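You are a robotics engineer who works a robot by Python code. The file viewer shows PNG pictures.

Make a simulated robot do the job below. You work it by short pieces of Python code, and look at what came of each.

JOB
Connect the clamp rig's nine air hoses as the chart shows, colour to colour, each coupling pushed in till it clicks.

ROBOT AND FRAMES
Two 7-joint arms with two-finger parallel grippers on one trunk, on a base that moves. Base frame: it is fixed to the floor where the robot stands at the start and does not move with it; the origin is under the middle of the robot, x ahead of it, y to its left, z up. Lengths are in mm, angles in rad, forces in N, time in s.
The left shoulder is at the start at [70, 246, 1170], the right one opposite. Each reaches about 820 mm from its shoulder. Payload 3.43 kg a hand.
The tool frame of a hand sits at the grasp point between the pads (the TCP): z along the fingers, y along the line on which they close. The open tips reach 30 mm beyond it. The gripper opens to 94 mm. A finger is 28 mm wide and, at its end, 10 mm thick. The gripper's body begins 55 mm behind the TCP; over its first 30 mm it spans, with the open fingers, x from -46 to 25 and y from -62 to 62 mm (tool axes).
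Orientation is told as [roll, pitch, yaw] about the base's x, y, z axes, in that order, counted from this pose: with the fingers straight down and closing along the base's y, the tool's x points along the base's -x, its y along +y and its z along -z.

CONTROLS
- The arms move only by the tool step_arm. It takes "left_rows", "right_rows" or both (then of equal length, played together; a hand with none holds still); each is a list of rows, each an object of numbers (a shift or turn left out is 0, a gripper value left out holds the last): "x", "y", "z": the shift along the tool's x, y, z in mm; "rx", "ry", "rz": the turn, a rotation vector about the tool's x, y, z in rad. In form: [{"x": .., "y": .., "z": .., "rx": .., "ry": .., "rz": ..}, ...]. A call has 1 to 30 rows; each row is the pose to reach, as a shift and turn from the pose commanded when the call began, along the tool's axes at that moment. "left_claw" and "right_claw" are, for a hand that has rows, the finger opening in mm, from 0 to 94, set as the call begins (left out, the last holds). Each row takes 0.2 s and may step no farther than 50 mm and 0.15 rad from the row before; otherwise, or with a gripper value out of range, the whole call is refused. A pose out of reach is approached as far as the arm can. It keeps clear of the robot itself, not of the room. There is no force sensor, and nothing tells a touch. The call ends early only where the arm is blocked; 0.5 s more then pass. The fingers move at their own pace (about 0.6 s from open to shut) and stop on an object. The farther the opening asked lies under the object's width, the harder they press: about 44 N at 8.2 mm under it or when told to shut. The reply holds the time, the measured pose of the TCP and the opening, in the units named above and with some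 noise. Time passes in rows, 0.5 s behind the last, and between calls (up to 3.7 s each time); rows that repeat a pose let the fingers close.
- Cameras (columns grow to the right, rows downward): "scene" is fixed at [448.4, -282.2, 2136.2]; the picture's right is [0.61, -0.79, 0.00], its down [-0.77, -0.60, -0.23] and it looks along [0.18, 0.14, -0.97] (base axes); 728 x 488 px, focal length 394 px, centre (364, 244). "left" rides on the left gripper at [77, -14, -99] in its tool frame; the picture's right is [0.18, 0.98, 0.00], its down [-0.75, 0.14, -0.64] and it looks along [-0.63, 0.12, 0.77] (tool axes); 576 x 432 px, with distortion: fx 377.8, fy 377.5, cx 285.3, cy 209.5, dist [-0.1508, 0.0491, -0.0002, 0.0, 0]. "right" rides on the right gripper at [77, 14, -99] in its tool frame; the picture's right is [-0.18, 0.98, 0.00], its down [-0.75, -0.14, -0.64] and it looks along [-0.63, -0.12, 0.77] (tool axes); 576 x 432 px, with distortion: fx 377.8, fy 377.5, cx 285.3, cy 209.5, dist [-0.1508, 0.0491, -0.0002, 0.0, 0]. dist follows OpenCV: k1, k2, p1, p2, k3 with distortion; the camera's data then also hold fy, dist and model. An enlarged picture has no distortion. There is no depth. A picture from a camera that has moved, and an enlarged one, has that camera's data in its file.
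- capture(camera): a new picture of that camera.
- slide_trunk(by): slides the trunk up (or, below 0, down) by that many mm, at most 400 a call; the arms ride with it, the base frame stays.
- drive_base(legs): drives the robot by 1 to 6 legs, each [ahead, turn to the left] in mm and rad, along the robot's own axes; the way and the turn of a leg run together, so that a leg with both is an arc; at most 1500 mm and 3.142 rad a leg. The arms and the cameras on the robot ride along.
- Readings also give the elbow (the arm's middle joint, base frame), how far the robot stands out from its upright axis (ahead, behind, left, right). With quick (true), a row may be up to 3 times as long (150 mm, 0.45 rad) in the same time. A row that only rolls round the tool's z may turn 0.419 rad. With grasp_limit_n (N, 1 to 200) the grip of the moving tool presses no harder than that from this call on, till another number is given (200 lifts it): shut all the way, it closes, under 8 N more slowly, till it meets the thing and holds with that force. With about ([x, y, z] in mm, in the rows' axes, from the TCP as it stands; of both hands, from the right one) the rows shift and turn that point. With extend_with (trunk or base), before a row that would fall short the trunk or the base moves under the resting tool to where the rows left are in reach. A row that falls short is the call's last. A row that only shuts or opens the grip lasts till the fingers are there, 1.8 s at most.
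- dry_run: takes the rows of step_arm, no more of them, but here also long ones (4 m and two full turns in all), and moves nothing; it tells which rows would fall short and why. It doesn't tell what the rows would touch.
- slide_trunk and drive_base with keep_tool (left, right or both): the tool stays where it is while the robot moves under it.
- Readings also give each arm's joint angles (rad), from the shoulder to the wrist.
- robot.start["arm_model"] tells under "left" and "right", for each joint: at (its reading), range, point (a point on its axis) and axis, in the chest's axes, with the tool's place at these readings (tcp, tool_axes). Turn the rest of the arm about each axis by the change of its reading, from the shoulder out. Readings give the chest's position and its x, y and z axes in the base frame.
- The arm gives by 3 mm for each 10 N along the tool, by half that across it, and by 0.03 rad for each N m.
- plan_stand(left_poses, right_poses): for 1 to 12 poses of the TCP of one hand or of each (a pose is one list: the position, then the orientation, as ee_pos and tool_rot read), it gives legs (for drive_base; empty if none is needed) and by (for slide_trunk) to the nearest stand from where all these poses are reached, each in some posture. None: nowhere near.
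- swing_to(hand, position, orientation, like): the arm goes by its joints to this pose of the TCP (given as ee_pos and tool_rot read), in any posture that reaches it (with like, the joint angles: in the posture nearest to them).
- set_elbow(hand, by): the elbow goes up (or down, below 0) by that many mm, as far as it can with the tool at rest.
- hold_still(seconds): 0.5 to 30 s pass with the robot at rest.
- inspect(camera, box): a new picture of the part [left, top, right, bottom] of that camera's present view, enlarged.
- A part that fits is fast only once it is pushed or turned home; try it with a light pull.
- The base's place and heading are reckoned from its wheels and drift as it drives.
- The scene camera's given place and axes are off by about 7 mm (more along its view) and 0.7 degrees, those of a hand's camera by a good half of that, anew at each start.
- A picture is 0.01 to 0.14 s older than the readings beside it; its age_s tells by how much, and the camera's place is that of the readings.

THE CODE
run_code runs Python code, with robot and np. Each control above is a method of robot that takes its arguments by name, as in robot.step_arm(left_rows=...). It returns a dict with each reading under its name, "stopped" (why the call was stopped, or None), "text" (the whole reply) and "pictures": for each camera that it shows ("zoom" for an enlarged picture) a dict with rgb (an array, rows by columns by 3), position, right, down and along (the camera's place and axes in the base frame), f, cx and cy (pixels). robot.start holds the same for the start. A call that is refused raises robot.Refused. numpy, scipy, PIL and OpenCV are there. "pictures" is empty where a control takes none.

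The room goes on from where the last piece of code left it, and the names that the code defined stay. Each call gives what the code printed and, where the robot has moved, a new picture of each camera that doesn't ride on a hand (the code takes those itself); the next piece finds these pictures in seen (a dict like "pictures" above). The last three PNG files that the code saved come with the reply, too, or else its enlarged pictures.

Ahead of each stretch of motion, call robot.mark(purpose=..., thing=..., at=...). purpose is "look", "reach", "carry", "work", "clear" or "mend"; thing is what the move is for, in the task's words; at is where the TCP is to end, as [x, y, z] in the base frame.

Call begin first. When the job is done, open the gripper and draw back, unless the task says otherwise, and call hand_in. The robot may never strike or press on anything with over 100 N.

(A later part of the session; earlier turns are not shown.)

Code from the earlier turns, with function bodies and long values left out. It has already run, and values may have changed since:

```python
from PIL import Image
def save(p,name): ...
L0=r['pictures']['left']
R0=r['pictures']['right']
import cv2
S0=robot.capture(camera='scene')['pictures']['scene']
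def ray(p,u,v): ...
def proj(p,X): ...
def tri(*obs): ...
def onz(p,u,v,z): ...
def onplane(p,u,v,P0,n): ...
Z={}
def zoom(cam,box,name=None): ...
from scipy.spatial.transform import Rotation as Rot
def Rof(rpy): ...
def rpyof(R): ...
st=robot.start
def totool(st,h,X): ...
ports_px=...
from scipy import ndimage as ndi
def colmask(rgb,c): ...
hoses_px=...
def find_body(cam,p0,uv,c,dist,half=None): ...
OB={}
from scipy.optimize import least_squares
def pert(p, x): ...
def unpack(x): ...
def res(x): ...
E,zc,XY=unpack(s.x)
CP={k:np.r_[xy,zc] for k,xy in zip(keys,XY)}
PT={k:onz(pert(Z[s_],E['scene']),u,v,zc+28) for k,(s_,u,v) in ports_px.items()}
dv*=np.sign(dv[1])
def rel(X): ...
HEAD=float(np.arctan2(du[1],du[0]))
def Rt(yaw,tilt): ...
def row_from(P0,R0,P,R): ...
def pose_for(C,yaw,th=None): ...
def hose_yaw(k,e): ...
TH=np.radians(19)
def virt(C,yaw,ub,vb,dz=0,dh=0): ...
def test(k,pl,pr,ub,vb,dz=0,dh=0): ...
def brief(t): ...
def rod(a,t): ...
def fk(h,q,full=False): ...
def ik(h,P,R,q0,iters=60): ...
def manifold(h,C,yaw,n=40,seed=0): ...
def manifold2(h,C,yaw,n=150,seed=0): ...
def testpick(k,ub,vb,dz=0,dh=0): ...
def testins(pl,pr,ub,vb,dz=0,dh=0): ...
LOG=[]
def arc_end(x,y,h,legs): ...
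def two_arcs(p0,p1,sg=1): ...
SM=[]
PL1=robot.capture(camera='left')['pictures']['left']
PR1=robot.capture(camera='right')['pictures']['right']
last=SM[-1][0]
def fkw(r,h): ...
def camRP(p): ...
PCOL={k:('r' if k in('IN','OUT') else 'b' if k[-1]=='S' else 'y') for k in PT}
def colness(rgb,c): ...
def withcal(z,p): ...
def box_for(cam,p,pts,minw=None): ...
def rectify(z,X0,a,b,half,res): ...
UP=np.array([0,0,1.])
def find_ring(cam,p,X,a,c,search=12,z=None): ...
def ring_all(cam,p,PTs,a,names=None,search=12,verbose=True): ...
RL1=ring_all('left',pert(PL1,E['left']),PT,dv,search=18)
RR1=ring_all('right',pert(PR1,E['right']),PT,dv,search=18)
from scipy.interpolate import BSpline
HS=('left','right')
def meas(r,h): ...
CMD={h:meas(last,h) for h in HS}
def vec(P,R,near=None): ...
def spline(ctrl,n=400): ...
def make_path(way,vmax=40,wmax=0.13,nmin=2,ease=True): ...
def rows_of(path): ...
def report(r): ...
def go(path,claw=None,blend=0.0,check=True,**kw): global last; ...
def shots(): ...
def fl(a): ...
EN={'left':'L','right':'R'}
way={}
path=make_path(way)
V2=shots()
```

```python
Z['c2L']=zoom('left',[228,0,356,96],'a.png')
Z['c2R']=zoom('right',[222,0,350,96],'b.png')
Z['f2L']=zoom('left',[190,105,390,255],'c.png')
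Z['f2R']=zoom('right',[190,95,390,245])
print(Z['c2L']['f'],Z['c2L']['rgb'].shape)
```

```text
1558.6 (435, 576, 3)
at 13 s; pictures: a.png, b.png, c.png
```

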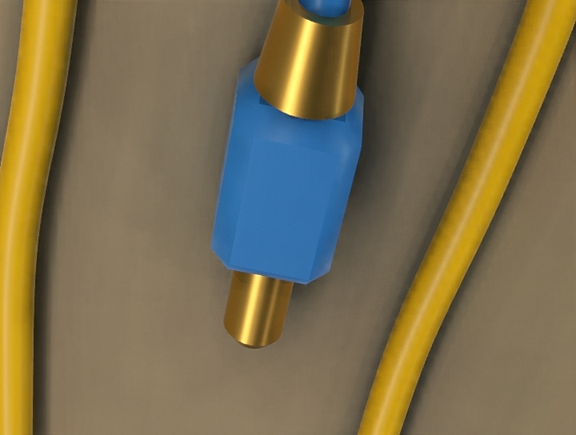

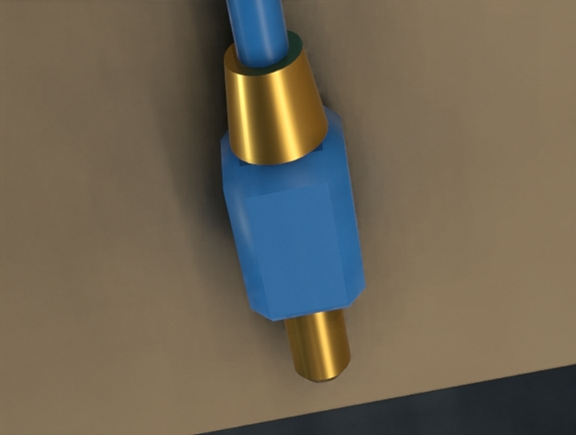

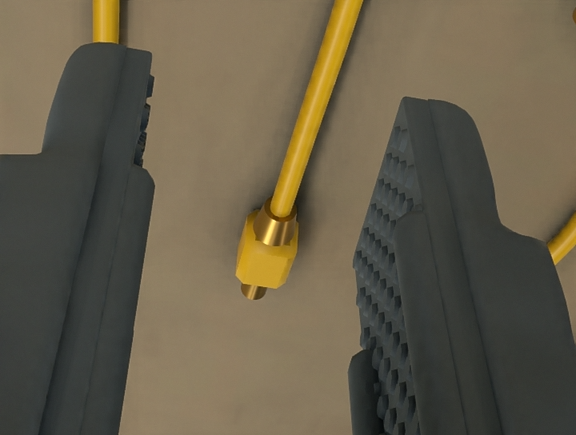

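```python
from scipy.spatial import ConvexHull
SH=dict(Lb=24.,Wb=16.,c=2.5,rn=4.,Ln=14.,cn=1.0,r1=6.5,r2=4.5,Lf=12.)
def parts(S):
    a,w,c=S['Lb']/2,S['Wb']/2,S['c'];V=[]
    for sx in(-1,1):
        for sy in(-1,1):
            for sz in(-1,1):
                V+=[[sx*a,sy*(w-c),sz*(w-c)],[sx*(a-c),sy*w,sz*(w-c)],[sx*(a-c),sy*(w-c),sz*w]]
    t=np.linspace(0,2*np.pi,48,endpoint=False)
    circ=lambda x,r:np.c_[np.full(48,x),r*np.cos(t),r*np.sin(t)]
    return [np.array(V),np.vstack([circ(a,S['rn']),circ(a+S['Ln']-S['cn'],S['rn']),circ(a+S['Ln'],S['rn']-S['cn'])]),
            np.vstack([circ(-a,S['r1']),circ(-a-S['Lf'],S['r2'])]),np.vstack([circ(-a-S['Lf'],3.2),circ(-a-S['Lf']-15,3.2)])]
def chroma(rgb):
    f=cv2.GaussianBlur(rgb.astype(np.float32),(0,0),0.8)+12;s_=f.sum(2,keepdims=True)
    return f/s_
def contour_pts(z,C,R,S,step=5,occ=None,use=(0,1,2)):
    Q=[proj(z,C+V@R.T) for V in parts(S)];Hs=[ConvexHull(q) for q in Q];out=[]
    for i in use:
        q=Q[i][Hs[i].vertices];seg=np.roll(q,-1,0)-q;L=np.linalg.norm(seg,axis=1);cs=np.r_[0,np.cumsum(L)]
        for s_ in np.arange(0,cs[-1],step):
            j=np.searchsorted(cs,s_,'right')-1;p=q[j]+seg[j]*(s_-cs[j])/L[j];n=np.array([seg[j][1],-seg[j][0]])/L[j]
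            if any((Hs[k].equations[:,:2]@p+Hs[k].equations[:,2]).max()<3 for k in range(4) if k!=i): continue
            if occ is not None and occ(p): continue
            out.append((i,p,n))
    return out
def find_edges(z,pts,rng,ch=None,thr=0.012):
    ch=chroma(z['rgb']) if ch is None else ch;H,W=ch.shape[:2];t=np.arange(-rng-1,rng+1.01,0.5);out=[]
    for i,p,n in pts:
        xy=p+t[:,None]*n-0.5
        if xy.min()<1 or xy[:,0].max()>W-2 or xy[:,1].max()>H-2: continue
        v=np.stack([ndi.map_coordinates(ch[...,c],[xy[:,1],xy[:,0]],order=1) for c in range(3)],1)
        sat=np.linalg.norm(v-np.array([.38,.34,.28]),axis=1)
        g=np.linalg.norm(v[2:]-v[:-2],axis=1)*(sat[:-2]>sat[2:]);k=g.argmax()
        if g[k]<thr or k in(0,len(g)-1): continue
        w=g[max(k-3,0):k+4]**2;tt=(t[1:-1][max(k-3,0):k+4]*w).sum()/w.sum()
        out.append((i,p+tt*n,n))
    return out
def edge_res(z,C,R,S,ed):
    Q=[proj(z,C+V@R.T) for V in parts(S)[:3]];I=np.array([e[0] for e in ed]);P=np.array([e[1] for e in ed]);N=np.array([e[2] for e in ed]);r=np.zeros(len(ed))
    for i in range(3):
        m=I==i
        if m.any(): r[m]=(P[m]*N[m]).sum(1)-(N[m]@Q[i].T).max(1)
    return r
def overlay(z,C,R,S,ed=None):
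    im=z['rgb'].copy()
    for V in parts(S)[:3]:
        q=proj(z,C+V@R.T);q=q[ConvexHull(q).vertices];cv2.polylines(im,[np.round((q-0.5)*8).astype(np.int32)],True,(255,255,255),1,cv2.LINE_AA,3)
    for e in ed or []: cv2.circle(im,tuple(int(round(a-0.5)) for a in e[1]),1,(255,0,255),-1)
    return im
def Rz(y): return Rot.from_euler('z',y).as_matrix()
def coarse(z,C,R,S,c,search_px):
    # shift in the picture that best lays the body over the colour mask
    m=colmask(z['rgb'],c).astype(np.float32);q=proj(z,C+parts(S)[0]@R.T);q=q[ConvexHull(q).vertices];lo=np.floor(q.min(0))-8
    T=np.zeros(np.ceil(q.max(0)-lo+8).astype(int)[::-1],np.uint8);cv2.fillPoly(T,[np.round(q-lo).astype(np.int32)],1)
    T=T.astype(np.float32)*1.5-0.5*cv2.dilate(T,np.ones((13,13),np.uint8));pad=search_px+max(T.shape)
    sc=cv2.matchTemplate(np.pad(m,pad),T,cv2.TM_CCORR)/(T>0).sum();x0,y0=(lo+pad).astype(int)
    if min(x0,y0)-search_px<0: return None,0
    sub=sc[y0-search_px:y0+search_px+1,x0-search_px:x0+search_px+1]
    if sub.size==0: return None,0
    j,i=np.unravel_index(sub.argmax(),sub.shape);return np.array([i,j])-search_px,sub.max()
def fit_table(z,C,yaw,c,S=None,search=14,freeS=(),freez=False,occ=None):
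    S=dict(S or SH);C=np.array(C,float);pxmm=z['f']/((C-z['position'])@z['along'])
    sh,sc=coarse(z,C,Rz(yaw),S,c,int(search*pxmm))
    if sc<0.5: return None
    C=onz(z,*(proj(z,C)+sh),C[2]);ch=chroma(z['rgb'])
    for it,rng in enumerate((2.5,1.8,1.2,0.8,0.7)):
        ed=find_edges(z,contour_pts(z,C,Rz(yaw),S,occ=occ),max(rng*pxmm,3),ch)
        if len(ed)<15: return None
        fs=freeS if it>0 else ();d=(C-z['position']);d/=np.linalg.norm(d);fz=freez and it>0
        def un(x):
            S2=dict(S)
            for k,v in zip(fs,x[4:]): S2[k]+=v
            return C+np.array([x[0],x[1],0])+d*x[3]*fz,yaw+x[2]/20,S2
        def f(x):
            C2,y2,S2=un(x);return np.r_[edge_res(z,C2,Rz(y2),S2,ed),x*0.05]
        s_=least_squares(f,np.zeros(4+len(fs)),loss='cauchy',f_scale=max(1.0,rng*pxmm/5));C,yaw,S=un(s_.x)
    cp,CR=camRP(z);v=CR.T@(C-cp)
    return dict(C=C,yaw=yaw,S=S,n=v[:2]/v[2],dist=v[2],ed=ed,mad=float(np.median(abs(s_.fun[:len(ed)]))),z=z,sc=sc)
def zoom_at(cam,p,C,half=32):
    z=zoom(cam,box_for(cam,p,[C+half*np.array([a,b,0])+UP*c*8 for a,b in((1,0),(-1,0),(0,1),(0,-1)) for c in(-1,1)]));return withcal(z,p)
def tile(ims,name,w=480,cols=3):
    ims=[cv2.resize(i,(w,w*3//4),interpolation=cv2.INTER_AREA) for i in ims]
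    while len(ims)%cols: ims.append(np.zeros_like(ims[0]))
    Image.fromarray(np.vstack([np.hstack(ims[i:i+cols]) for i in range(0,len(ims),cols)])).save(name)
HC={k:v[0] for k,v in hoses_px.items()}
ims=[];F2={}
for h,key in(('left',(2,'L')),('left',(4,'L')),('right',(2,'R')),('right',(4,'R')),('left',(5,'R'))):
    p=pert(V2[h],E[h]);z=zoom_at(h,p,CP[key],40)
    o=fit_table(z,CP[key],hose_yaw(*key),HC[key[0]],freeS=tuple(SH))
    if o: print(h,key,o['C'],o['C']-CP[key],round(o['yaw']-hose_yaw(*key),3),{k:round(v,2) for k,v in o['S'].items()},o['mad'],len(o['ed']));ims.append(overlay(z,o['C'],Rz(o['yaw']),o['S'],o['ed']));F2[(h,key)]=o
tile(ims,'a.png')
```

```text
Traceback (most recent call last):
  File "code23", line 90, in <module>
    o=fit_table(z,CP[key],hose_yaw(*key),HC[key[0]],freeS=tuple(SH))
  File "code23", line 64, in fit_table
    sh,sc=coarse(z,C,Rz(yaw),S,c,int(search*pxmm))
          ~~~~~~^^^^^^^^^^^^^^^^^^^^^^^^^^^^^^^^^^
  File "code23", line 57, in coarse
    sc=cv2.matchTemplate(np.pad(m,pad),T,cv2.TM_CCORR)/(T>0).sum();x0,y0=(lo+pad).astype(int)
       ~~~~~~~~~~~~~~~~~^^^^^^^^^^^^^^^^^^^^^^^^^^^^^^
cv2.error: OpenCV(4.12.0) /io/opencv/modules/imgproc/src/templmatch.cpp:1168: error: (-215:Assertion failed) (depth == CV_8U || depth == CV_32F) && type == _templ.type() && _img.dims() <= 2 in function 'matchTemplate'
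at 13 s; pictures: 709_zoom.png
```

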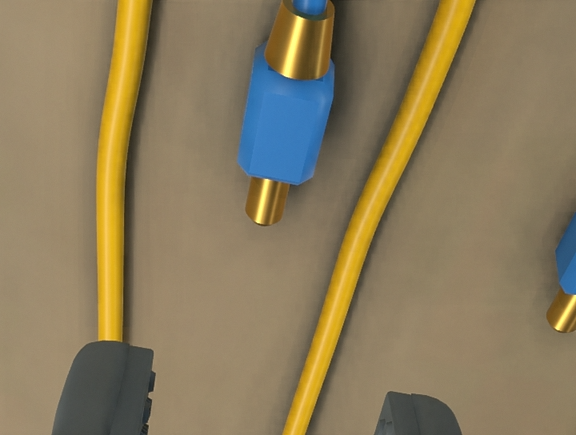

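```python
def coarse(z,C,R,S,c,search_px):
    m=colmask(z['rgb'],c).astype(np.float32);q=proj(z,C+parts(S)[0]@R.T);q=q[ConvexHull(q).vertices];lo=np.floor(q.min(0))-8
    T=np.zeros(np.ceil(q.max(0)-lo+8).astype(int)[::-1],np.uint8);cv2.fillPoly(T,[np.round(q-lo).astype(np.int32)],1)
    T=(T*1.5-0.5*cv2.dilate(T,np.ones((13,13),np.uint8))).astype(np.float32);pad=search_px+max(T.shape)
    sc=cv2.matchTemplate(np.pad(m,pad),T,cv2.TM_CCORR)/(T>0).sum();x0,y0=(lo+pad).astype(int)
    if min(x0,y0)-search_px<0: return None,0
    sub=sc[y0-search_px:y0+search_px+1,x0-search_px:x0+search_px+1]
    if sub.size==0: return None,0
    j,i=np.unravel_index(sub.argmax(),sub.shape);return np.array([i,j])-search_px,sub.max()
ims=[];F2={}
for h,key in(('left',(2,'L')),('left',(4,'L')),('right',(2,'R')),('right',(4,'R')),('left',(5,'R'))):
    p=pert(V2[h],E[h]);z=zoom_at(h,p,CP[key],34)
    o=fit_table(z,CP[key],hose_yaw(*key),HC[key[0]],freeS=tuple(SH))
    if o: print(h,key,o['C'],o['C']-CP[key],round(o['yaw']-hose_yaw(*key),3),{k:round(float(v),2) for k,v in o['S'].items()},o['mad'],len(o['ed']));ims.append(overlay(z,o['C'],Rz(o['yaw']),o['S'],o['ed']));F2[(h,key)]=o
tile(ims,'a.png')
```

```text
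left (2, 'L') [741.07 -58.89 894.61] [ 0.47 -4.73  0.  ] -0.009 {'Lb': 21.82, 'Wb': 14.61, 'c': 2.45, 'rn': 3.77, 'Ln': 13.65, 'cn': 2.32, 'r1': 6.06, 'r2': 3.54, 'Lf': 14.44} 0.20222737755171138 112
left (4, 'L') [674.44 -32.67 894.61] [ 1.67 -4.62  0.  ] -0.002 {'Lb': 21.7, 'Wb': 14.77, 'c': 2.53, 'rn': 3.76, 'Ln': 13.65, 'cn': 2.22, 'r1': 6.04, 'r2': 3.03, 'Lf': 13.2} 0.10112678933219144 120
right (2, 'R') [ 639.87 -610.75  894.61] [ 3.88 -1.31  0.  ] 0.008 {'Lb': 20.88, 'Wb': 14.39, 'c': 2.33, 'rn': 5.25, 'Ln': 8.19, 'cn': 7.27, 'r1': 5.98, 'r2': 4.15, 'Lf': 9.84} 0.2727169249055237 98
right (4, 'R') [ 579.97 -586.15  894.61] [ 6.21 -1.92  0.  ] -0.006 {'Lb': 21.14, 'Wb': 14.41, 'c': 2.43, 'rn': 3.69, 'Ln': 12.84, 'cn': 1.76, 'r1': 5.65, 'r2': 3.18, 'Lf': 14.74} 0.15983885377386287 129
left (5, 'R') [622.69  32.78 894.61] [ 2.43 -5.09  0.  ] -0.004 {'Lb': 22.22, 'Wb': 15.5, 'c': 3.2, 'rn': 3.74, 'Ln': 12.75, 'cn': 1.52, 'r1': 5.96, 'r2': 3.85, 'Lf': 11.05} 0.2777459287096917 143
at 13 s; pictures: a.png
```

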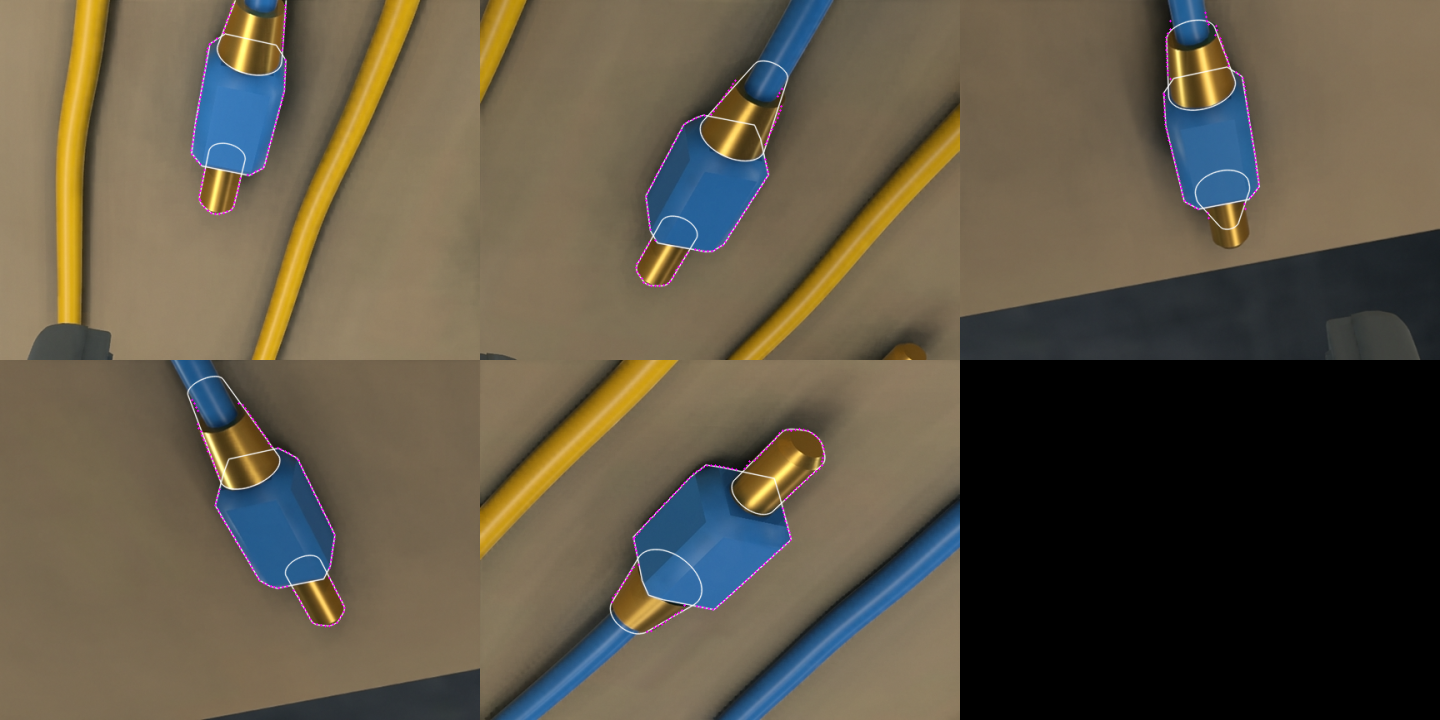

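```python
SH=dict(Lb=21.7,Wb=14.65,c=2.45,rn=3.75,Ln=12.8,cn=1.3,r1=5.95,r2=4.1,Lf=10.5)
VIEWS=[]
def addview(cam,p,stand,r=None):
    v=dict(cam=cam,p={k:p[k] for k in p if k!='rgb'},stand=stand,ports={},cps={},r=r);VIEWS.append(v);return v
def nrm(z,u,v_):
    o,d=ray(z,u,v_);w=camRP(z)[1].T@d;return w[:2]/w[2]
ims=[]
def cps_in(v,p,pc,keys,full=False,show=True):
    for key in keys:
        C=CP[key];w=C-pc['position']
        if w@pc['along']<50 or np.hypot(w@pc['right'],w@pc['down'])/(w@pc['along'])>1.0: continue
        q=proj(pc,C)
        if not(12<q[0]<564 and 8<q[1]<280): continue
        if full:
            # enlarge the stored picture
            f=p['f']*5;n=np.array([w@pc['right'],w@pc['down']])/(w@pc['along']);z={k:pc[k] for k in('position','right','down','along')};z.update(f=f,cx=200-n[0]*f,cy=150-n[1]*f)
            U,V=np.meshgrid(np.arange(400)+.5,np.arange(300)+.5);D=pc['along']+((U-z['cx'])/f)[...,None]*pc['right']+((V-z['cy'])/f)[...,None]*pc['down']
            m=proj(pc,(pc['position']+100*D).reshape(-1,3)).reshape(300,400,2).astype(np.float32)-0.5
            z['rgb']=cv2.remap(p['rgb'],m[...,0],m[...,1],cv2.INTER_CUBIC)
        else: z=zoom_at(v['cam'],pc,C,34)
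        o=fit_table(z,C,hose_yaw(*key),HC[key[0]],freez=not full)
        if o and o['sc']>0.6:
            v['cps'][key]=(o['n'],0.25/378 if full else 0.12/378,None if full else o['dist']);print(v['cam'],key,o['C'],'mad %.2f'%o['mad'],len(o['ed']),'sc %.2f'%o['sc'],'dist %.1f'%o['dist'])
            ims.append(overlay(z,o['C'],Rz(o['yaw']),o['S'],o['ed']))
for cam,p in(('scene',S0),('left',L0),('right',R0)):
    v=addview(cam,p,0,st)
    for key in OB:
        if cam in OB[key]: v['cps'][key]=(nrm(*OB[key][cam]),(0.2 if cam=='scene' else 0.4)/385,None)
Sc=pert(S0,E['scene'])
for k,(s_,u,v_) in ports_px.items():
    o=find_ring('scene',Sc,PT[k],dv,PCOL[k],6,z=Z[s_])
    VIEWS[0]['ports'][k]=(o['n'],0.15/394) if o else (nrm(Z[s_],u,v_),0.3/394)
for cam,p,RR in(('left',PL1,RL1),('right',PR1,RR1)):
    v=addview(cam,p,1,SM[-1][0])
    for k,o in RR.items(): v['ports'][k]=(o['n'],(0.06 if o['cnt']>200 else 0.15)/378)
    cps_in(v,p,pert(p,E[cam]),list(CP),full=True)
for cam in HS:
    v=addview(cam,V2[cam],1,last);pc=pert(V2[cam],E[cam])
    for k,o in ring_all(cam,pc,PT,dv,search=14).items(): v['ports'][k]=(o['n'],(0.1 if o['cnt']>200 else 0.25)/378)
    cps_in(v,V2[cam],pc,list(CP))
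tile(ims,'a.png',w=320,cols=5)
```

```text
left (1, 'L') [829.2  269.55 894.61] mad 0.61 38 sc 0.89 dist 407.1
left (2, 'L') [740.85 -57.03 894.61] mad 0.50 74 sc 0.85 dist 383.3
right (1, 'R') [ 726.37 -284.6   894.61] mad 1.05 20 sc 0.93 dist 533.1
right (2, 'L') [739.83 -60.54 894.61] mad 1.12 48 sc 0.71 dist 467.9
left B_S off [-13.08   3.8 ] r 10.98 w 2.08 n 124 mad 0.06
left B_O off [-9.05  2.4 ] r 11.10 w 2.03 n 197 mad 0.05
left 1_S off [-7.94  2.6 ] r 11.07 w 2.02 n 240 mad 0.07
left 1_O off [-7.34  2.37] r 11.10 w 1.94 n 240 mad 0.04
left 2_S off [-6.46  2.25] r 11.10 w 2.01 n 240 mad 0.06
left 2_O off [-4.61  1.43] r 11.18 w 1.96 n 240 mad 0.04
left 3_S off [-3.77  1.29] r 11.19 w 1.99 n 240 mad 0.04
left 3_O off [-3.98  1.07] r 11.21 w 1.94 n 240 mad 0.03
left (2, 'L') [741.05 -59.11 894.88] mad 0.29 113 sc 0.80 dist 184.4
left (3, 'L') [747.73  80.12 895.22] mad 0.40 102 sc 0.93 dist 303.7
left (4, 'L') [674.48 -32.76 894.72] mad 0.32 122 sc 0.83 dist 204.5
left (5, 'R') [623.2   31.87 895.39] mad 0.61 143 sc 0.88 dist 257.4
left (9, 'L') [562.32 189.08 894.66] mad 0.43 80 sc 0.72 dist 390.0
right (2, 'R') [ 639.28 -612.85  891.33] mad 0.29 119 sc 0.73 dist 190.9
right (4, 'R') [ 580.01 -585.58  894.61] mad 0.89 121 sc 0.77 dist 183.4
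at 13 s; pictures: a.png
```

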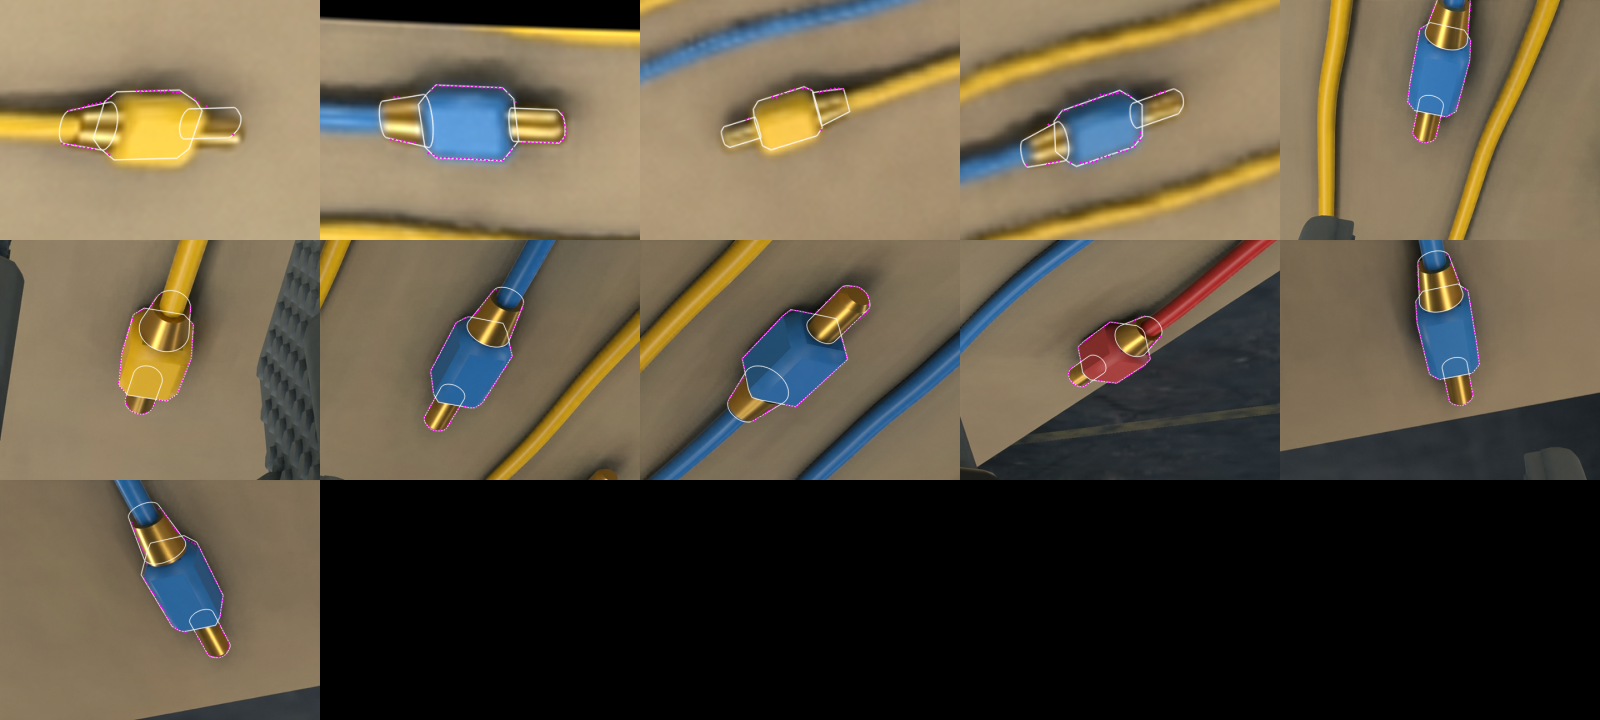

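```python
def virt_zoom(p,uv,mag=8,w=400,h=400):
    o,d=ray(p,*uv);n=np.array([d@p['right'],d@p['down']])/(d@p['along']);f=p['f']*mag
    z={k:p[k] for k in('position','right','down','along')};z.update(f=f,cx=w/2-n[0]*f,cy=h/2-n[1]*f)
    U,V=np.meshgrid(np.arange(w)+.5,np.arange(h)+.5);D=p['along']+((U-z['cx'])/f)[...,None]*p['right']+((V-z['cy'])/f)[...,None]*p['down']
    m=proj(p,(p['position']+100*D).reshape(-1,3)).reshape(h,w,2).astype(np.float32)-0.5
    z['rgb']=cv2.remap(p['rgb'],m[...,0],m[...,1],cv2.INTER_CUBIC);return z
def gam(im,g=0.65): return (255*(im/255.)**g).astype(np.uint8)
FT={}
for nm,p,uv in(('lo-',PL1,(150,130)),('lo+',PL1,(405,172)),('ro-',PR1,(168,165)),('ro+',PR1,(425,118)),('lc-',V2['left'],(236,143)),('lc+',V2['left'],(330,162)),('rc-',V2['right'],(240,152)),('rc+',V2['right'],(338,130))):
    FT[nm]=virt_zoom(p,uv,5)
ims=[gam(FT[k]['rgb']) for k in FT]
Image.fromarray(np.vstack([np.hstack(ims[:4]),np.hstack(ims[4:])])).save('a.png')
Z['tipL']=zoom('left',[295,128,391,200]);Image.fromarray(gam(Z['tipL']['rgb'])).save('b.png')
Z['tipR']=zoom('right',[185,118,281,190]);Image.fromarray(gam(Z['tipR']['rgb'])).save('c.png')
```

```text
at 13 s; pictures: a.png, b.png, c.png
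```

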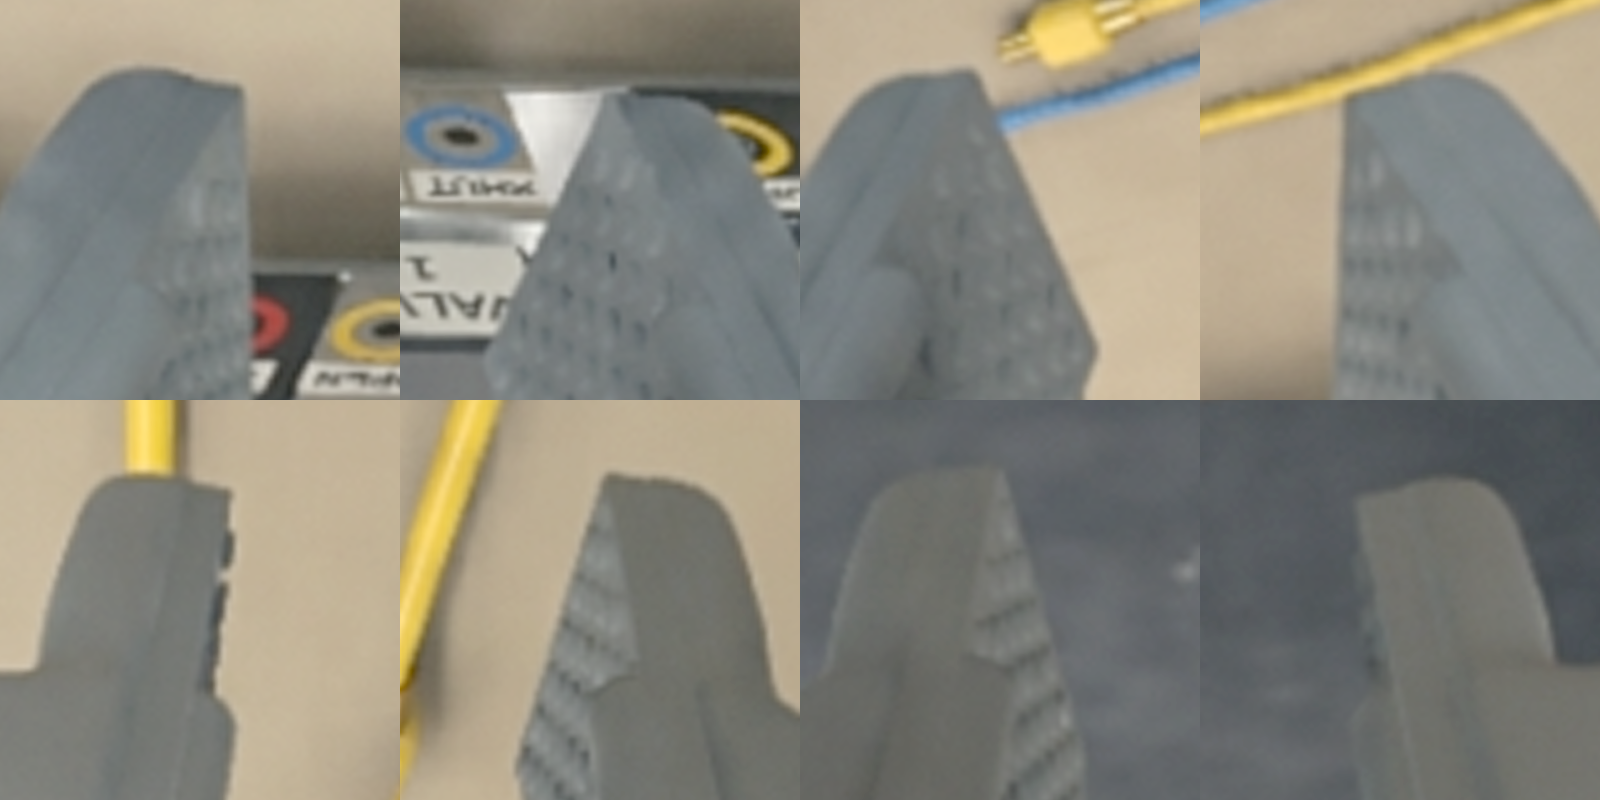

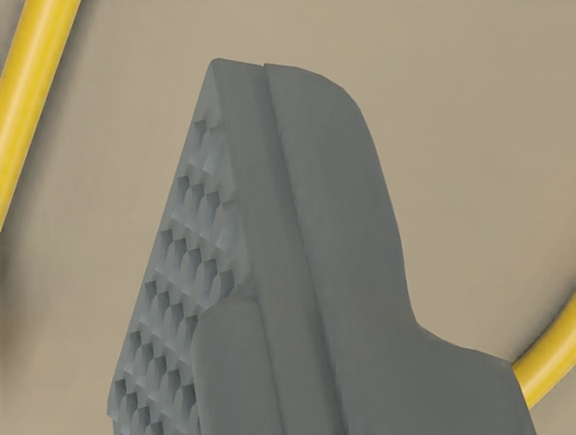

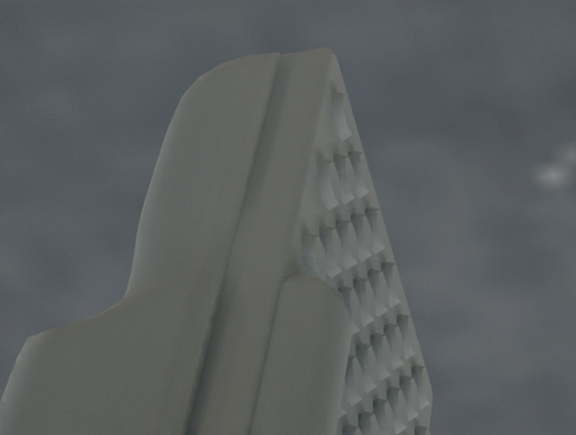

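```python
TN={'left':(np.array([77.3,-13.7,-98.6]),Rot.from_euler('xyz',[-0.6981,0,np.pi/2-0.1845]).as_matrix()),
    'right':(np.array([77.3,13.7,-98.6]),Rot.from_euler('xyz',[-0.6981,0,np.pi/2+0.1845]).as_matrix())}
def toolpose(r,h,p=None):
    P1,R1=np.array(r[h+'_ee_pos']),Rof(r[h+'_tool_rot']);Rs=[R1,fkw(r,h)[1]];w=[1,1]
    if p is not None:
        c,C=camRP(p);Rs.append(C@TN[h][1].T);w.append(1.5)
    R=Rot.from_matrix(Rs).mean(weights=w).as_matrix()
    if p is not None: P1=0.75*P1+0.25*(c-R@TN[h][0])
    return P1,R
FO=[]
for nm,uv in {'lo-':(244,89),'lo+':(206,90),'ro-':(174,68),'ro+':(145,95),'lc-':(233,91),'lc+':(206,73),'rc-':(202,67),'rc+':(155,97)}.items():
    FO.append(('left' if nm[0]=='l' else 'right',1,(1 if nm[2]=='+' else -1),{'lo':93.9,'ro':93.7,'lc':32.2,'rc':32.1}[nm[:2]],nrm(FT[nm],*uv),0.4/378))
for nm,uv in {'lo+':(84,368),'ro-':(298,352),'lc+':(115,368)}.items():
    FO.append(('left' if nm[0]=='l' else 'right',-1,(1 if nm[2]=='+' else -1),{'lo':93.9,'ro':93.7,'lc':32.2,'rc':32.1}[nm[:2]],nrm(FT[nm],*uv),1.2/378))
FO+=[('left',1,1,32.2,nrm(Z['tipL'],212,57),0.3/378),('left',-1,1,32.2,nrm(Z['tipL'],106,408),0.8/378),('right',1,-1,32.1,nrm(Z['tipR'],333,46),0.3/378),('right',-1,-1,32.1,nrm(Z['tipR'],434,403),0.8/378)]
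PK=list(PT);CK=list(CP)
class Pk:
    def __init__(s): s.i={};s.x=[];s.sig=[]
    def add(s,k,v,sig): v=np.atleast_1d(np.array(v,float));s.i[k]=slice(len(s.x),len(s.x)+len(v));s.x+=list(v);s.sig+=list(np.broadcast_to(sig,v.shape))
def rv(w): return Rot.from_rotvec(w).as_matrix()
def solve_ba(verbose=True):
    K=Pk()
    for h in HS: K.add(h,np.zeros(6),[2.5]*3+[0.0045]*3)
    K.add('scene',np.zeros(6),[4,4,7]+[0.008]*3)
    for s_ in {v['stand'] for v in VIEWS}-{1}: K.add(('st',s_),np.zeros(3),[6,6,0.012])
    for i,v in enumerate(VIEWS):
        if v['cam']!='scene': K.add(('v',i),np.zeros(6),[0.45]*3+[0.001]*3); v.setdefault('tool',toolpose(v['r'],v['cam'],v['p']))
    K.add('rig',[887.5,HEAD0,922.6],[50,.1,50]);K.add('pv',[PV0[k] for k in PK],30);K.add('pu',np.zeros(18),0.05);K.add('pz',np.zeros(18),0.05)
    K.add('zc',894.6,50);K.add('cs',1.0,0.2);K.add('fin',[13,0.5,30],[1.5,0.7,0.3])
    for k in CK: K.add(k,CP0[k][:2],50)
    x0=np.array(K.x);sig=np.array(K.sig)
    def world(x):
        u0,a,z=x[K.i['rig']];d1=np.array([np.cos(a),np.sin(a),0]);d2=np.array([-np.sin(a),np.cos(a),0])
        P={k:d1*(u0+x[K.i['pu']][j])+d2*x[K.i['pv']][j]+UP*(z+x[K.i['pz']][j]) for j,k in enumerate(PK)}
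        T={h:(TN[h][0]+TN[h][1]@x[K.i[h]][:3],TN[h][1]@rv(x[K.i[h]][3:])) for h in HS}
        return P,{k:np.r_[x[K.i[k]],x[K.i['zc']]] for k in CK},T
    def f(y,tags=None):
        x=x0+y*sig;P,Cc,T=world(x);r=[]
        for i,v in enumerate(VIEWS):
            if v['cam']=='scene':
                c,C=camRP(v['p']);e=x[K.i['scene']];c,C=c+C@e[:3],C@rv(e[3:])
            else:
                e=x[K.i[('v',i)]];p_,R=v['tool'];p_=p_+e[:3];R=rv(e[3:])@R
                if v['stand']!=1:
                    d=x[K.i[('st',v['stand'])]];Q=Rz(d[2]);o=np.array([245,42,0]);p_=Q@(p_-o)+o+np.r_[d[:2],0];R=Q@R
                c,C=p_+R@T[v['cam']][0],R@T[v['cam']][1]
            for k,(n,s_) in v['ports'].items():
                w=C.T@(P[k]-c);r+=list((w[:2]/w[2]-n)/s_)
                if tags is not None: tags+=[(i,k)]*2
            for k,(n,s_,dist) in v['cps'].items():
                w=C.T@(Cc[k]-c);r+=list((w[:2]/w[2]-n)/s_)
                if tags is not None: tags+=[(i,k)]*2
                if dist:
                    r.append((w[2]/(dist*x[K.i['cs']][0])-1)/0.012)
                    if tags is not None: tags+=[(i,k,'d')]
        xr,dl,zt=x[K.i['fin']]
        for h,sx,sy,w_,n,s_ in FO:
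            w=T[h][1].T@(np.array([sx*xr,sy*(w_/2+dl),zt])-T[h][0]);r+=list((w[:2]/w[2]-n)/s_)
            if tags is not None: tags+=[(h,sx,sy,w_)]*2
        r=np.array(r);r=np.sign(r)*np.sqrt(8*(np.sqrt(1+r*r/4)-1))
        return np.r_[r,y]
    s_=least_squares(f,np.zeros(len(x0)),method='lm');x=x0+s_.x*sig;sd=np.sqrt(np.diag(np.linalg.inv(s_.jac.T@s_.jac)))*sig
    tags=[];r=f(s_.x,tags)[:len(tags)]
    if verbose:
        print('rms',np.sqrt(np.mean(r**2)),'worst',[(tags[j],round(r[j],1)) for j in np.argsort(-abs(r))[:8]])
        for k in K.i:
            if k in CK: continue
            a,b=x[K.i[k]].copy(),sd[K.i[k]].copy()
            if len(a)==6: a[3:]*=1000;b[3:]*=1000
            if k=='rig':a[1]*=1000;b[1]*=1000
            if k[0]=='st':a[2]*=1000;b[2]*=1000
            if k=='cs': a*=100;b*=100
            print(k,a,'+-',b if len(b)<7 else '')
        print('dv',np.diff(x[K.i['pv']]))
    return x,K,world(x)
HEAD0=HEAD;PV0={k:PT[k]@dv for k in PK};CP0=dict(CP)
xb,KB,(PTb,CPb,TC)=solve_ba()
print({h:TC[h][0] for h in HS})
```

```text
rms 0.5529362741061458 worst [((0, (1, 'L')), np.float64(2.3)), (('right', 1, -1, 32.1), np.float64(-1.9)), (('left', -1, 1, 32.2), np.float64(-1.7)), ((0, (1, 'R')), np.float64(-1.7)), ((4, (1, 'R')), np.float64(1.6)), ((2, (4, 'R')), np.float64(1.4)), ((1, (7, 'R')), np.float64(1.4)), (('left', 1, 1, 93.9), np.float64(1.4))]
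left [ 0.29 -3.22  1.3  -0.02  6.77 -4.75] +- [0.16 0.26 0.39 0.97 1.05 0.89]
right [-1.1   1.87  3.64  9.16 -1.37 -3.68] +- [0.18 0.3  0.39 1.29 1.16 0.94]
scene [-2.73  9.31 -2.23  2.51 -7.73 -3.01] +- [2.73 2.61 1.25 1.98 2.11 1.01]
('st', 0) [ 0.07 -1.   -3.08] +- [0.72 0.87 1.25]
('v', 1) [ 0.04  0.29 -0.27  0.4   0.    0.33] +- [0.42 0.42 0.39 0.88 0.92 0.89]
('v', 2) [-0.04 -0.29 -0.48 -0.3   0.7  -0.39] +- [0.42 0.42 0.4  0.89 0.91 0.9 ]
('v', 3) [ 0.23  0.21 -0.39 -0.1   0.16  0.68] +- [0.38 0.37 0.33 0.79 0.9  0.73]
('v', 4) [-0.01  0.01  0.25  0.34 -0.17  0.26] +- [0.39 0.39 0.39 0.88 0.89 0.85]
('v', 5) [ 0.17  0.05  0.71  0.29 -0.32 -0.34] +- [0.35 0.37 0.36 0.87 0.84 0.77]
('v', 6) [-0.28 -0.22  0.2  -0.1   0.23  0.12] +- [0.41 0.41 0.41 0.99 0.99 0.99]
rig [ 889.56 -177.07  917.59] +- [0.41 1.01 0.65]
pv [ 488.7   454.66  404.67  370.58  303.56  269.6   235.62  201.65  167.65  133.67   99.68   65.69   26.69  -43.21  -77.13 -126.98 -160.9  -237.74] +- 
pu [-0.   -0.    0.01 -0.    0.01 -0.01  0.01  0.    0.02 -0.02  0.    0.    0.   -0.   -0.   -0.   -0.01  0.01] +- 
pz [-0.   -0.    0.   -0.    0.   -0.01 -0.   -0.    0.01  0.01  0.    0.    0.    0.    0.   -0.01 -0.01  0.01] +- 
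zc [887.29] +- [0.64]
cs [102.27] +- [0.52]
fin [13.92  0.49 30.  ] +- [0.12 0.08 0.29]
dv [-34.04 -49.99 -34.09 -67.02 -33.96 -33.98 -33.96 -34.   -33.98 -34.   -33.99 -39.   -69.9  -33.93 -49.85 -33.91 -76.84]
{'left': array([ 78.96, -13.71, -95.53]), 'right': array([ 73.8 ,  11.93, -97.01])}
at 13 s; pictures: none, as the robot has not moved
```

```python
u0,HEAD,ZP=xb[KB.i['rig']];ZC=float(xb[KB.i['zc']][0]);du=np.array([np.cos(HEAD),np.sin(HEAD),0]);dv=np.array([-np.sin(HEAD),np.cos(HEAD),0])
PT=dict(PTb);CP=dict(CPb)
SH={k:v*1.0227 for k,v in SH.items()};print(SH)
ES=xb[KB.i['scene']]
def camof(h,P,R,p):
    q=dict(p);q['position']=P+R@TC[h][0];q['right'],q['down'],q['along']=(R@TC[h][1]).T;return q
def truecam(h,r,p): return camof(h,*toolpose(r,h,p),p)
def rel(X): return np.array([X@du-u0,X@dv,X[2]-ZP])
s1=pert(Z['s1'],ES);pl1=truecam('left',SM[-1][0],PL1);v1=withcal(Z['v1'],pl1);v2=withcal(Z['v2'],pl1);v3=withcal(Z['v3'],truecam('right',SM[-1][0],PR1))
for nm,ob in {'button':[(s1,386,259),(pl1,370,225)],'valve2 label top left':[(s1,396,364),(v1,263,374)],'clampA label top':[(s1,82,39),(v2,553,329)],'regtop':[(pert(Z['s3'],ES),517,317),(v3,131,363)]}.items():
    X,e=tri(*ob);print(nm,rel(X),e)
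print('valve top front',rel(onz(s1,370,320,tri((s1,386,259),(pl1,370,225))[0][2]-3)))
CT=np.array([-4.0,0,29.6])
G={}
for h in HS:
    key=(2,EN[h]);pc=truecam(h,last,V2[h]);o=fit_table(zoom_at(h,pc,CP[key],30),CP[key],hose_yaw(*key),'b',search=6)
    o2=fit_table(o['z'],o['C'],o['yaw'],'b',search=3,freez=True)
    print(h,o['C'],o['C']-CP[key],o['yaw'],hose_yaw(*key),o['mad'],'free z',o2['C'],o2['mad'],'tool-cmd',toolpose(last,h,V2[h])[0]-CMD[h][0]);G[h]=o
```

```text
{'Lb': 22.19259, 'Wb': 14.982555, 'c': 2.505615, 'rn': 3.8351249999999997, 'Ln': 13.09056, 'cn': 1.32951, 'r1': 6.085065, 'r2': 4.19307, 'Lf': 10.738349999999999}
button [ 38.58 285.4   79.14] [0.4, 0.4]
valve2 label top left [  5.78 241.06  69.79] [1.3, 1.3]
clampA label top [  5.78 495.91  74.95] [0.3, 0.3]
regtop [  33.26 -238.63   79.19] [0.0, 0.0]
valve top front [  9.59 265.39  76.14]
left [741.03 -58.24 887.29] [-0.22 -0.65  0.  ] 1.3831710160329707 1.3866755715435426 0.3796723775215014 free z [741.09 -57.39 886.19] 0.3275532322140293 tool-cmd [0.87 0.43 0.02]
right [ 637.62 -615.58  887.29] [0.37 0.5  0.  ] -1.7517241928636158 -1.7549170820462507 0.39544109998735166 free z [ 637.32 -616.65  885.88] 0.3035624057230848 tool-cmd [ 0.34 -0.67 -0.42]
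at 13 s; pictures: 735_zoom.png, 736_zoom.png
```

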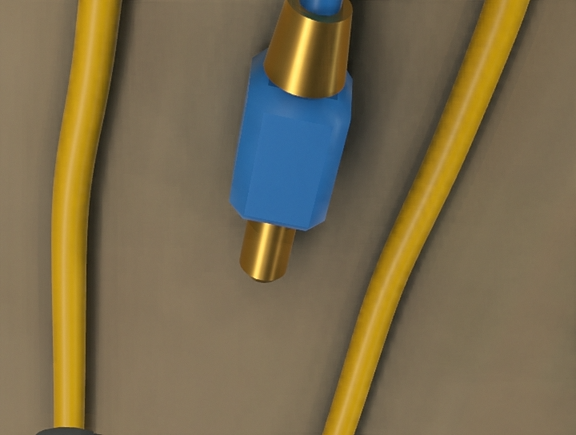

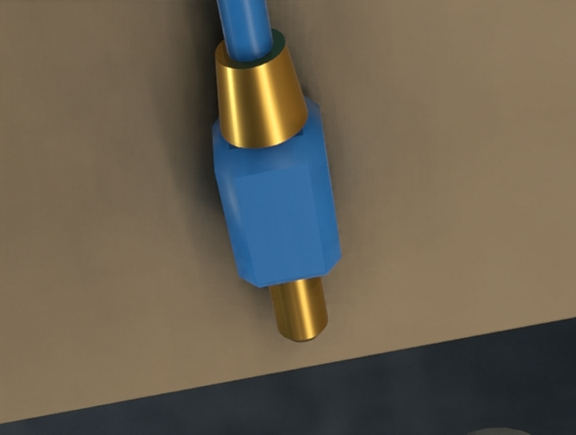

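```python
TH=np.radians(13);CT=np.array([-4.9,0,28.0]);ZT=ZC-7.5
def topview(h,pc,C,yaw,opening,off=0,half=40,res=6):
    a=np.array([np.cos(yaw),np.sin(yaw),0]);b=np.array([-np.sin(yaw),np.cos(yaw),0]);X0=np.r_[C[:2],ZT+3]
    z=zoom_at(h,pc,C,half+5);im=rectify(z,X0,-b,-a,half,res).copy()
    f=lambda x,y:(int((half-y)*res),int((half-x)*res))
    for s_ in(-1,1): cv2.rectangle(im,f(-18,off+s_*opening/2),f(9.3,off+s_*(opening/2+10)),(255,255,255),1)
    cv2.rectangle(im,f(-11,-7.5),f(11,7.5),(255,0,255),1)
    return im
ims=[topview(h,truecam(h,last,V2[h]),G[h]['C'],G[h]['yaw'],21) for h in HS]
Image.fromarray(np.hstack(ims)).save('a.png')
def vpose(P,R,dturn,fwd=0):
    # where a pose would lie for the present stand if the base had turned and driven
    o=np.r_[last['chest position'][:2],0];hd=np.array(last['chest axes'][0]);Q=Rz(-dturn)
    return Q@(P-o)+o-hd*fwd,Q@R
def testway(way,dturn=0,fwd=0):
    return brief(robot.dry_run(**{h+'_rows':[row_from(*CMD[h],*(vpose(P,R,dturn,fwd) if i>=nfix else (P,R))) for i,(P,R) in enumerate(ws)] for h,(ws,nfix) in way.items()})['text'])
for dt in (0.2,0.3,0.4,0.5):
  for fwd in (0,30):
    way={h:([pose_for(G[h]['C'],G[h]['yaw']),pose_for(G[h]['C']+UP*100,G[h]['yaw']),pose_for(PT[pt]-du*150+UP*120,HEAD),pose_for(PT[pt]-du*40,HEAD),pose_for(PT[pt]+du*5,HEAD)],2) for h,pt in(('left','A_S'),('right','2_S'))}
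    print(dt,fwd,testway(way,dt,fwd))
print(last['chest position']@du,last['chest position']@dv,np.arctan2(last['chest axes'][0][1],last['chest axes'][0][0])-HEAD)
```

```text
0.2 0 R45j8
0.2 30 R5j21
0.3 0 R5j15
0.3 30 .
0.4 0 .
0.4 30 .
0.5 0 L5o15
0.5 30 .
229.82630993460472 84.40282733322981 -0.1635589991758101
at 13 s; pictures: scene, a.png
```

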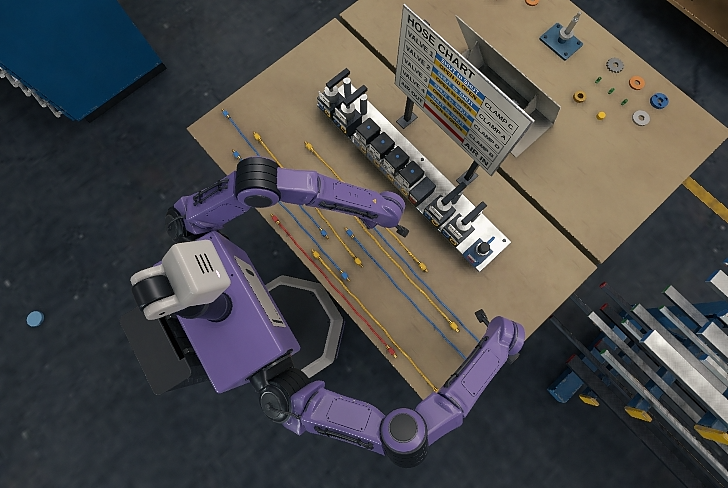

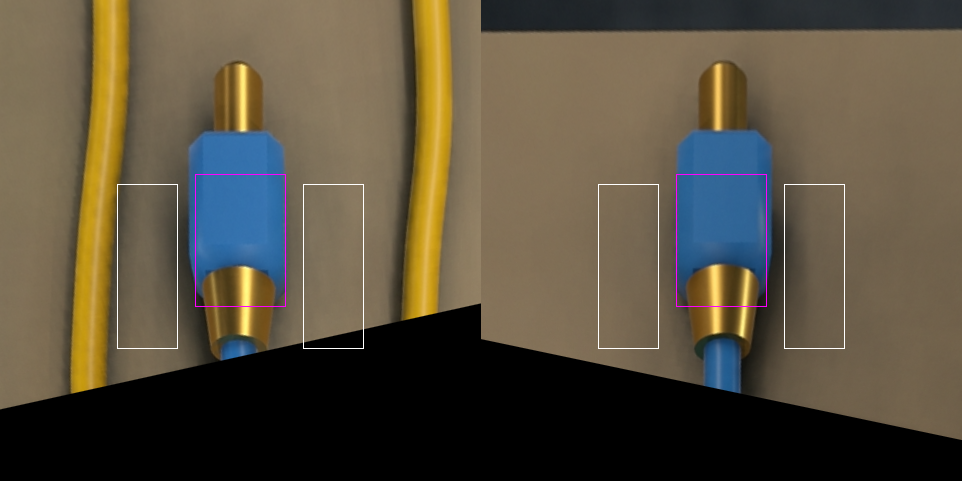

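```python
def to_cmd(h,P,R,Pt,Rtool):
    # command that takes the real tool from (Pt,Rtool) to (P,R)
    return CMD[h][0]+(P-Pt),(R@Rtool.T)@CMD[h][1]
way={}
for h in HS:
    Pt,Rtl=toolpose(last,h,V2[h]);Rtl=Rot.from_matrix([Rtl,CMD[h][1]]).mean().as_matrix()
    P,R=to_cmd(h,*pose_for(G[h]['C'],G[h]['yaw']),Pt,Rtl)
    way[h]=[(P+UP*35,R),(P+UP*15,R),(P,R)]
path=make_path(way,vmax=20)
robot.mark(purpose='reach',thing='blue hose couplings',at=fl(way['left'][-1][0]))
go(path,claw={'left':21,'right':26})
V3=shots();ims=[];G3={}
for h in HS:
    pc=truecam(h,last,V3[h]);Pt,Rtl=toolpose(last,h,V3[h]);z=zoom_at(h,pc,G[h]['C'],30)
    o=fit_table(z,G[h]['C'],G[h]['yaw'],'b',search=4);o2=fit_table(z,o['C'],o['yaw'],'b',search=2,freez=True);G3[h]=o2
    X,e=tri((G[h]['z'],*proj(G[h]['z'],G[h]['C'])),(z,*proj(z,o2['C'])))
    print(h,'on plane',o['C'],Rtl.T@(o['C']-Pt),'free',o2['C'],Rtl.T@(o2['C']-Pt),o2['mad'],'tri',X,e,'yaw',o2['yaw'],rpyof(Rtl))
    ims+= [overlay(z,o2['C'],Rz(o2['yaw']),SH,o2['ed']),V3[h]['rgb']]
tile(ims,'a.png',w=576,cols=2)
```

```text
left pos [737.4 -70.1 911.4] err [-0.69 -0.56 -2.05] rot mrad [3.11 2.51 0.75] grip 21.0 q [ 2.25 -0.27  0.4   1.48 -0.13 -1.09  2.77]
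right pos [ 639.6 -605.5  913. ] err [ 0.33 -1.48 -0.89] rot mrad [-1.43 -0.32 -2.83] grip 26.0 q [ 1.97  0.81  0.64  1.19 -0.92 -1.33  2.02]
t 14.5 stopped None chest z 1168.9
left on plane [740.7  -59.63 887.29] [-4.57 -1.31 26.66] free [740.75 -57.39 885.46] [-6.31 -0.95 28.94] 0.4710503541425055 tri [740.99 -56.42 884.57] [0.2, 0.2] yaw 1.3861085300746252 [ 0.   -0.23  1.38]
right on plane [ 637.25 -616.23  887.29] [-4.96 -0.43 27.73] free [ 636.61 -618.34  885.33] [-6.64 -0.67 30.13] 0.39711436083344154 tri [ 638.07 -613.77  890.03] [0.0, 0.0] yaw -1.7527563980495298 [-0.   -0.23 -1.76]
at 15 s; pictures: scene, a.png
```

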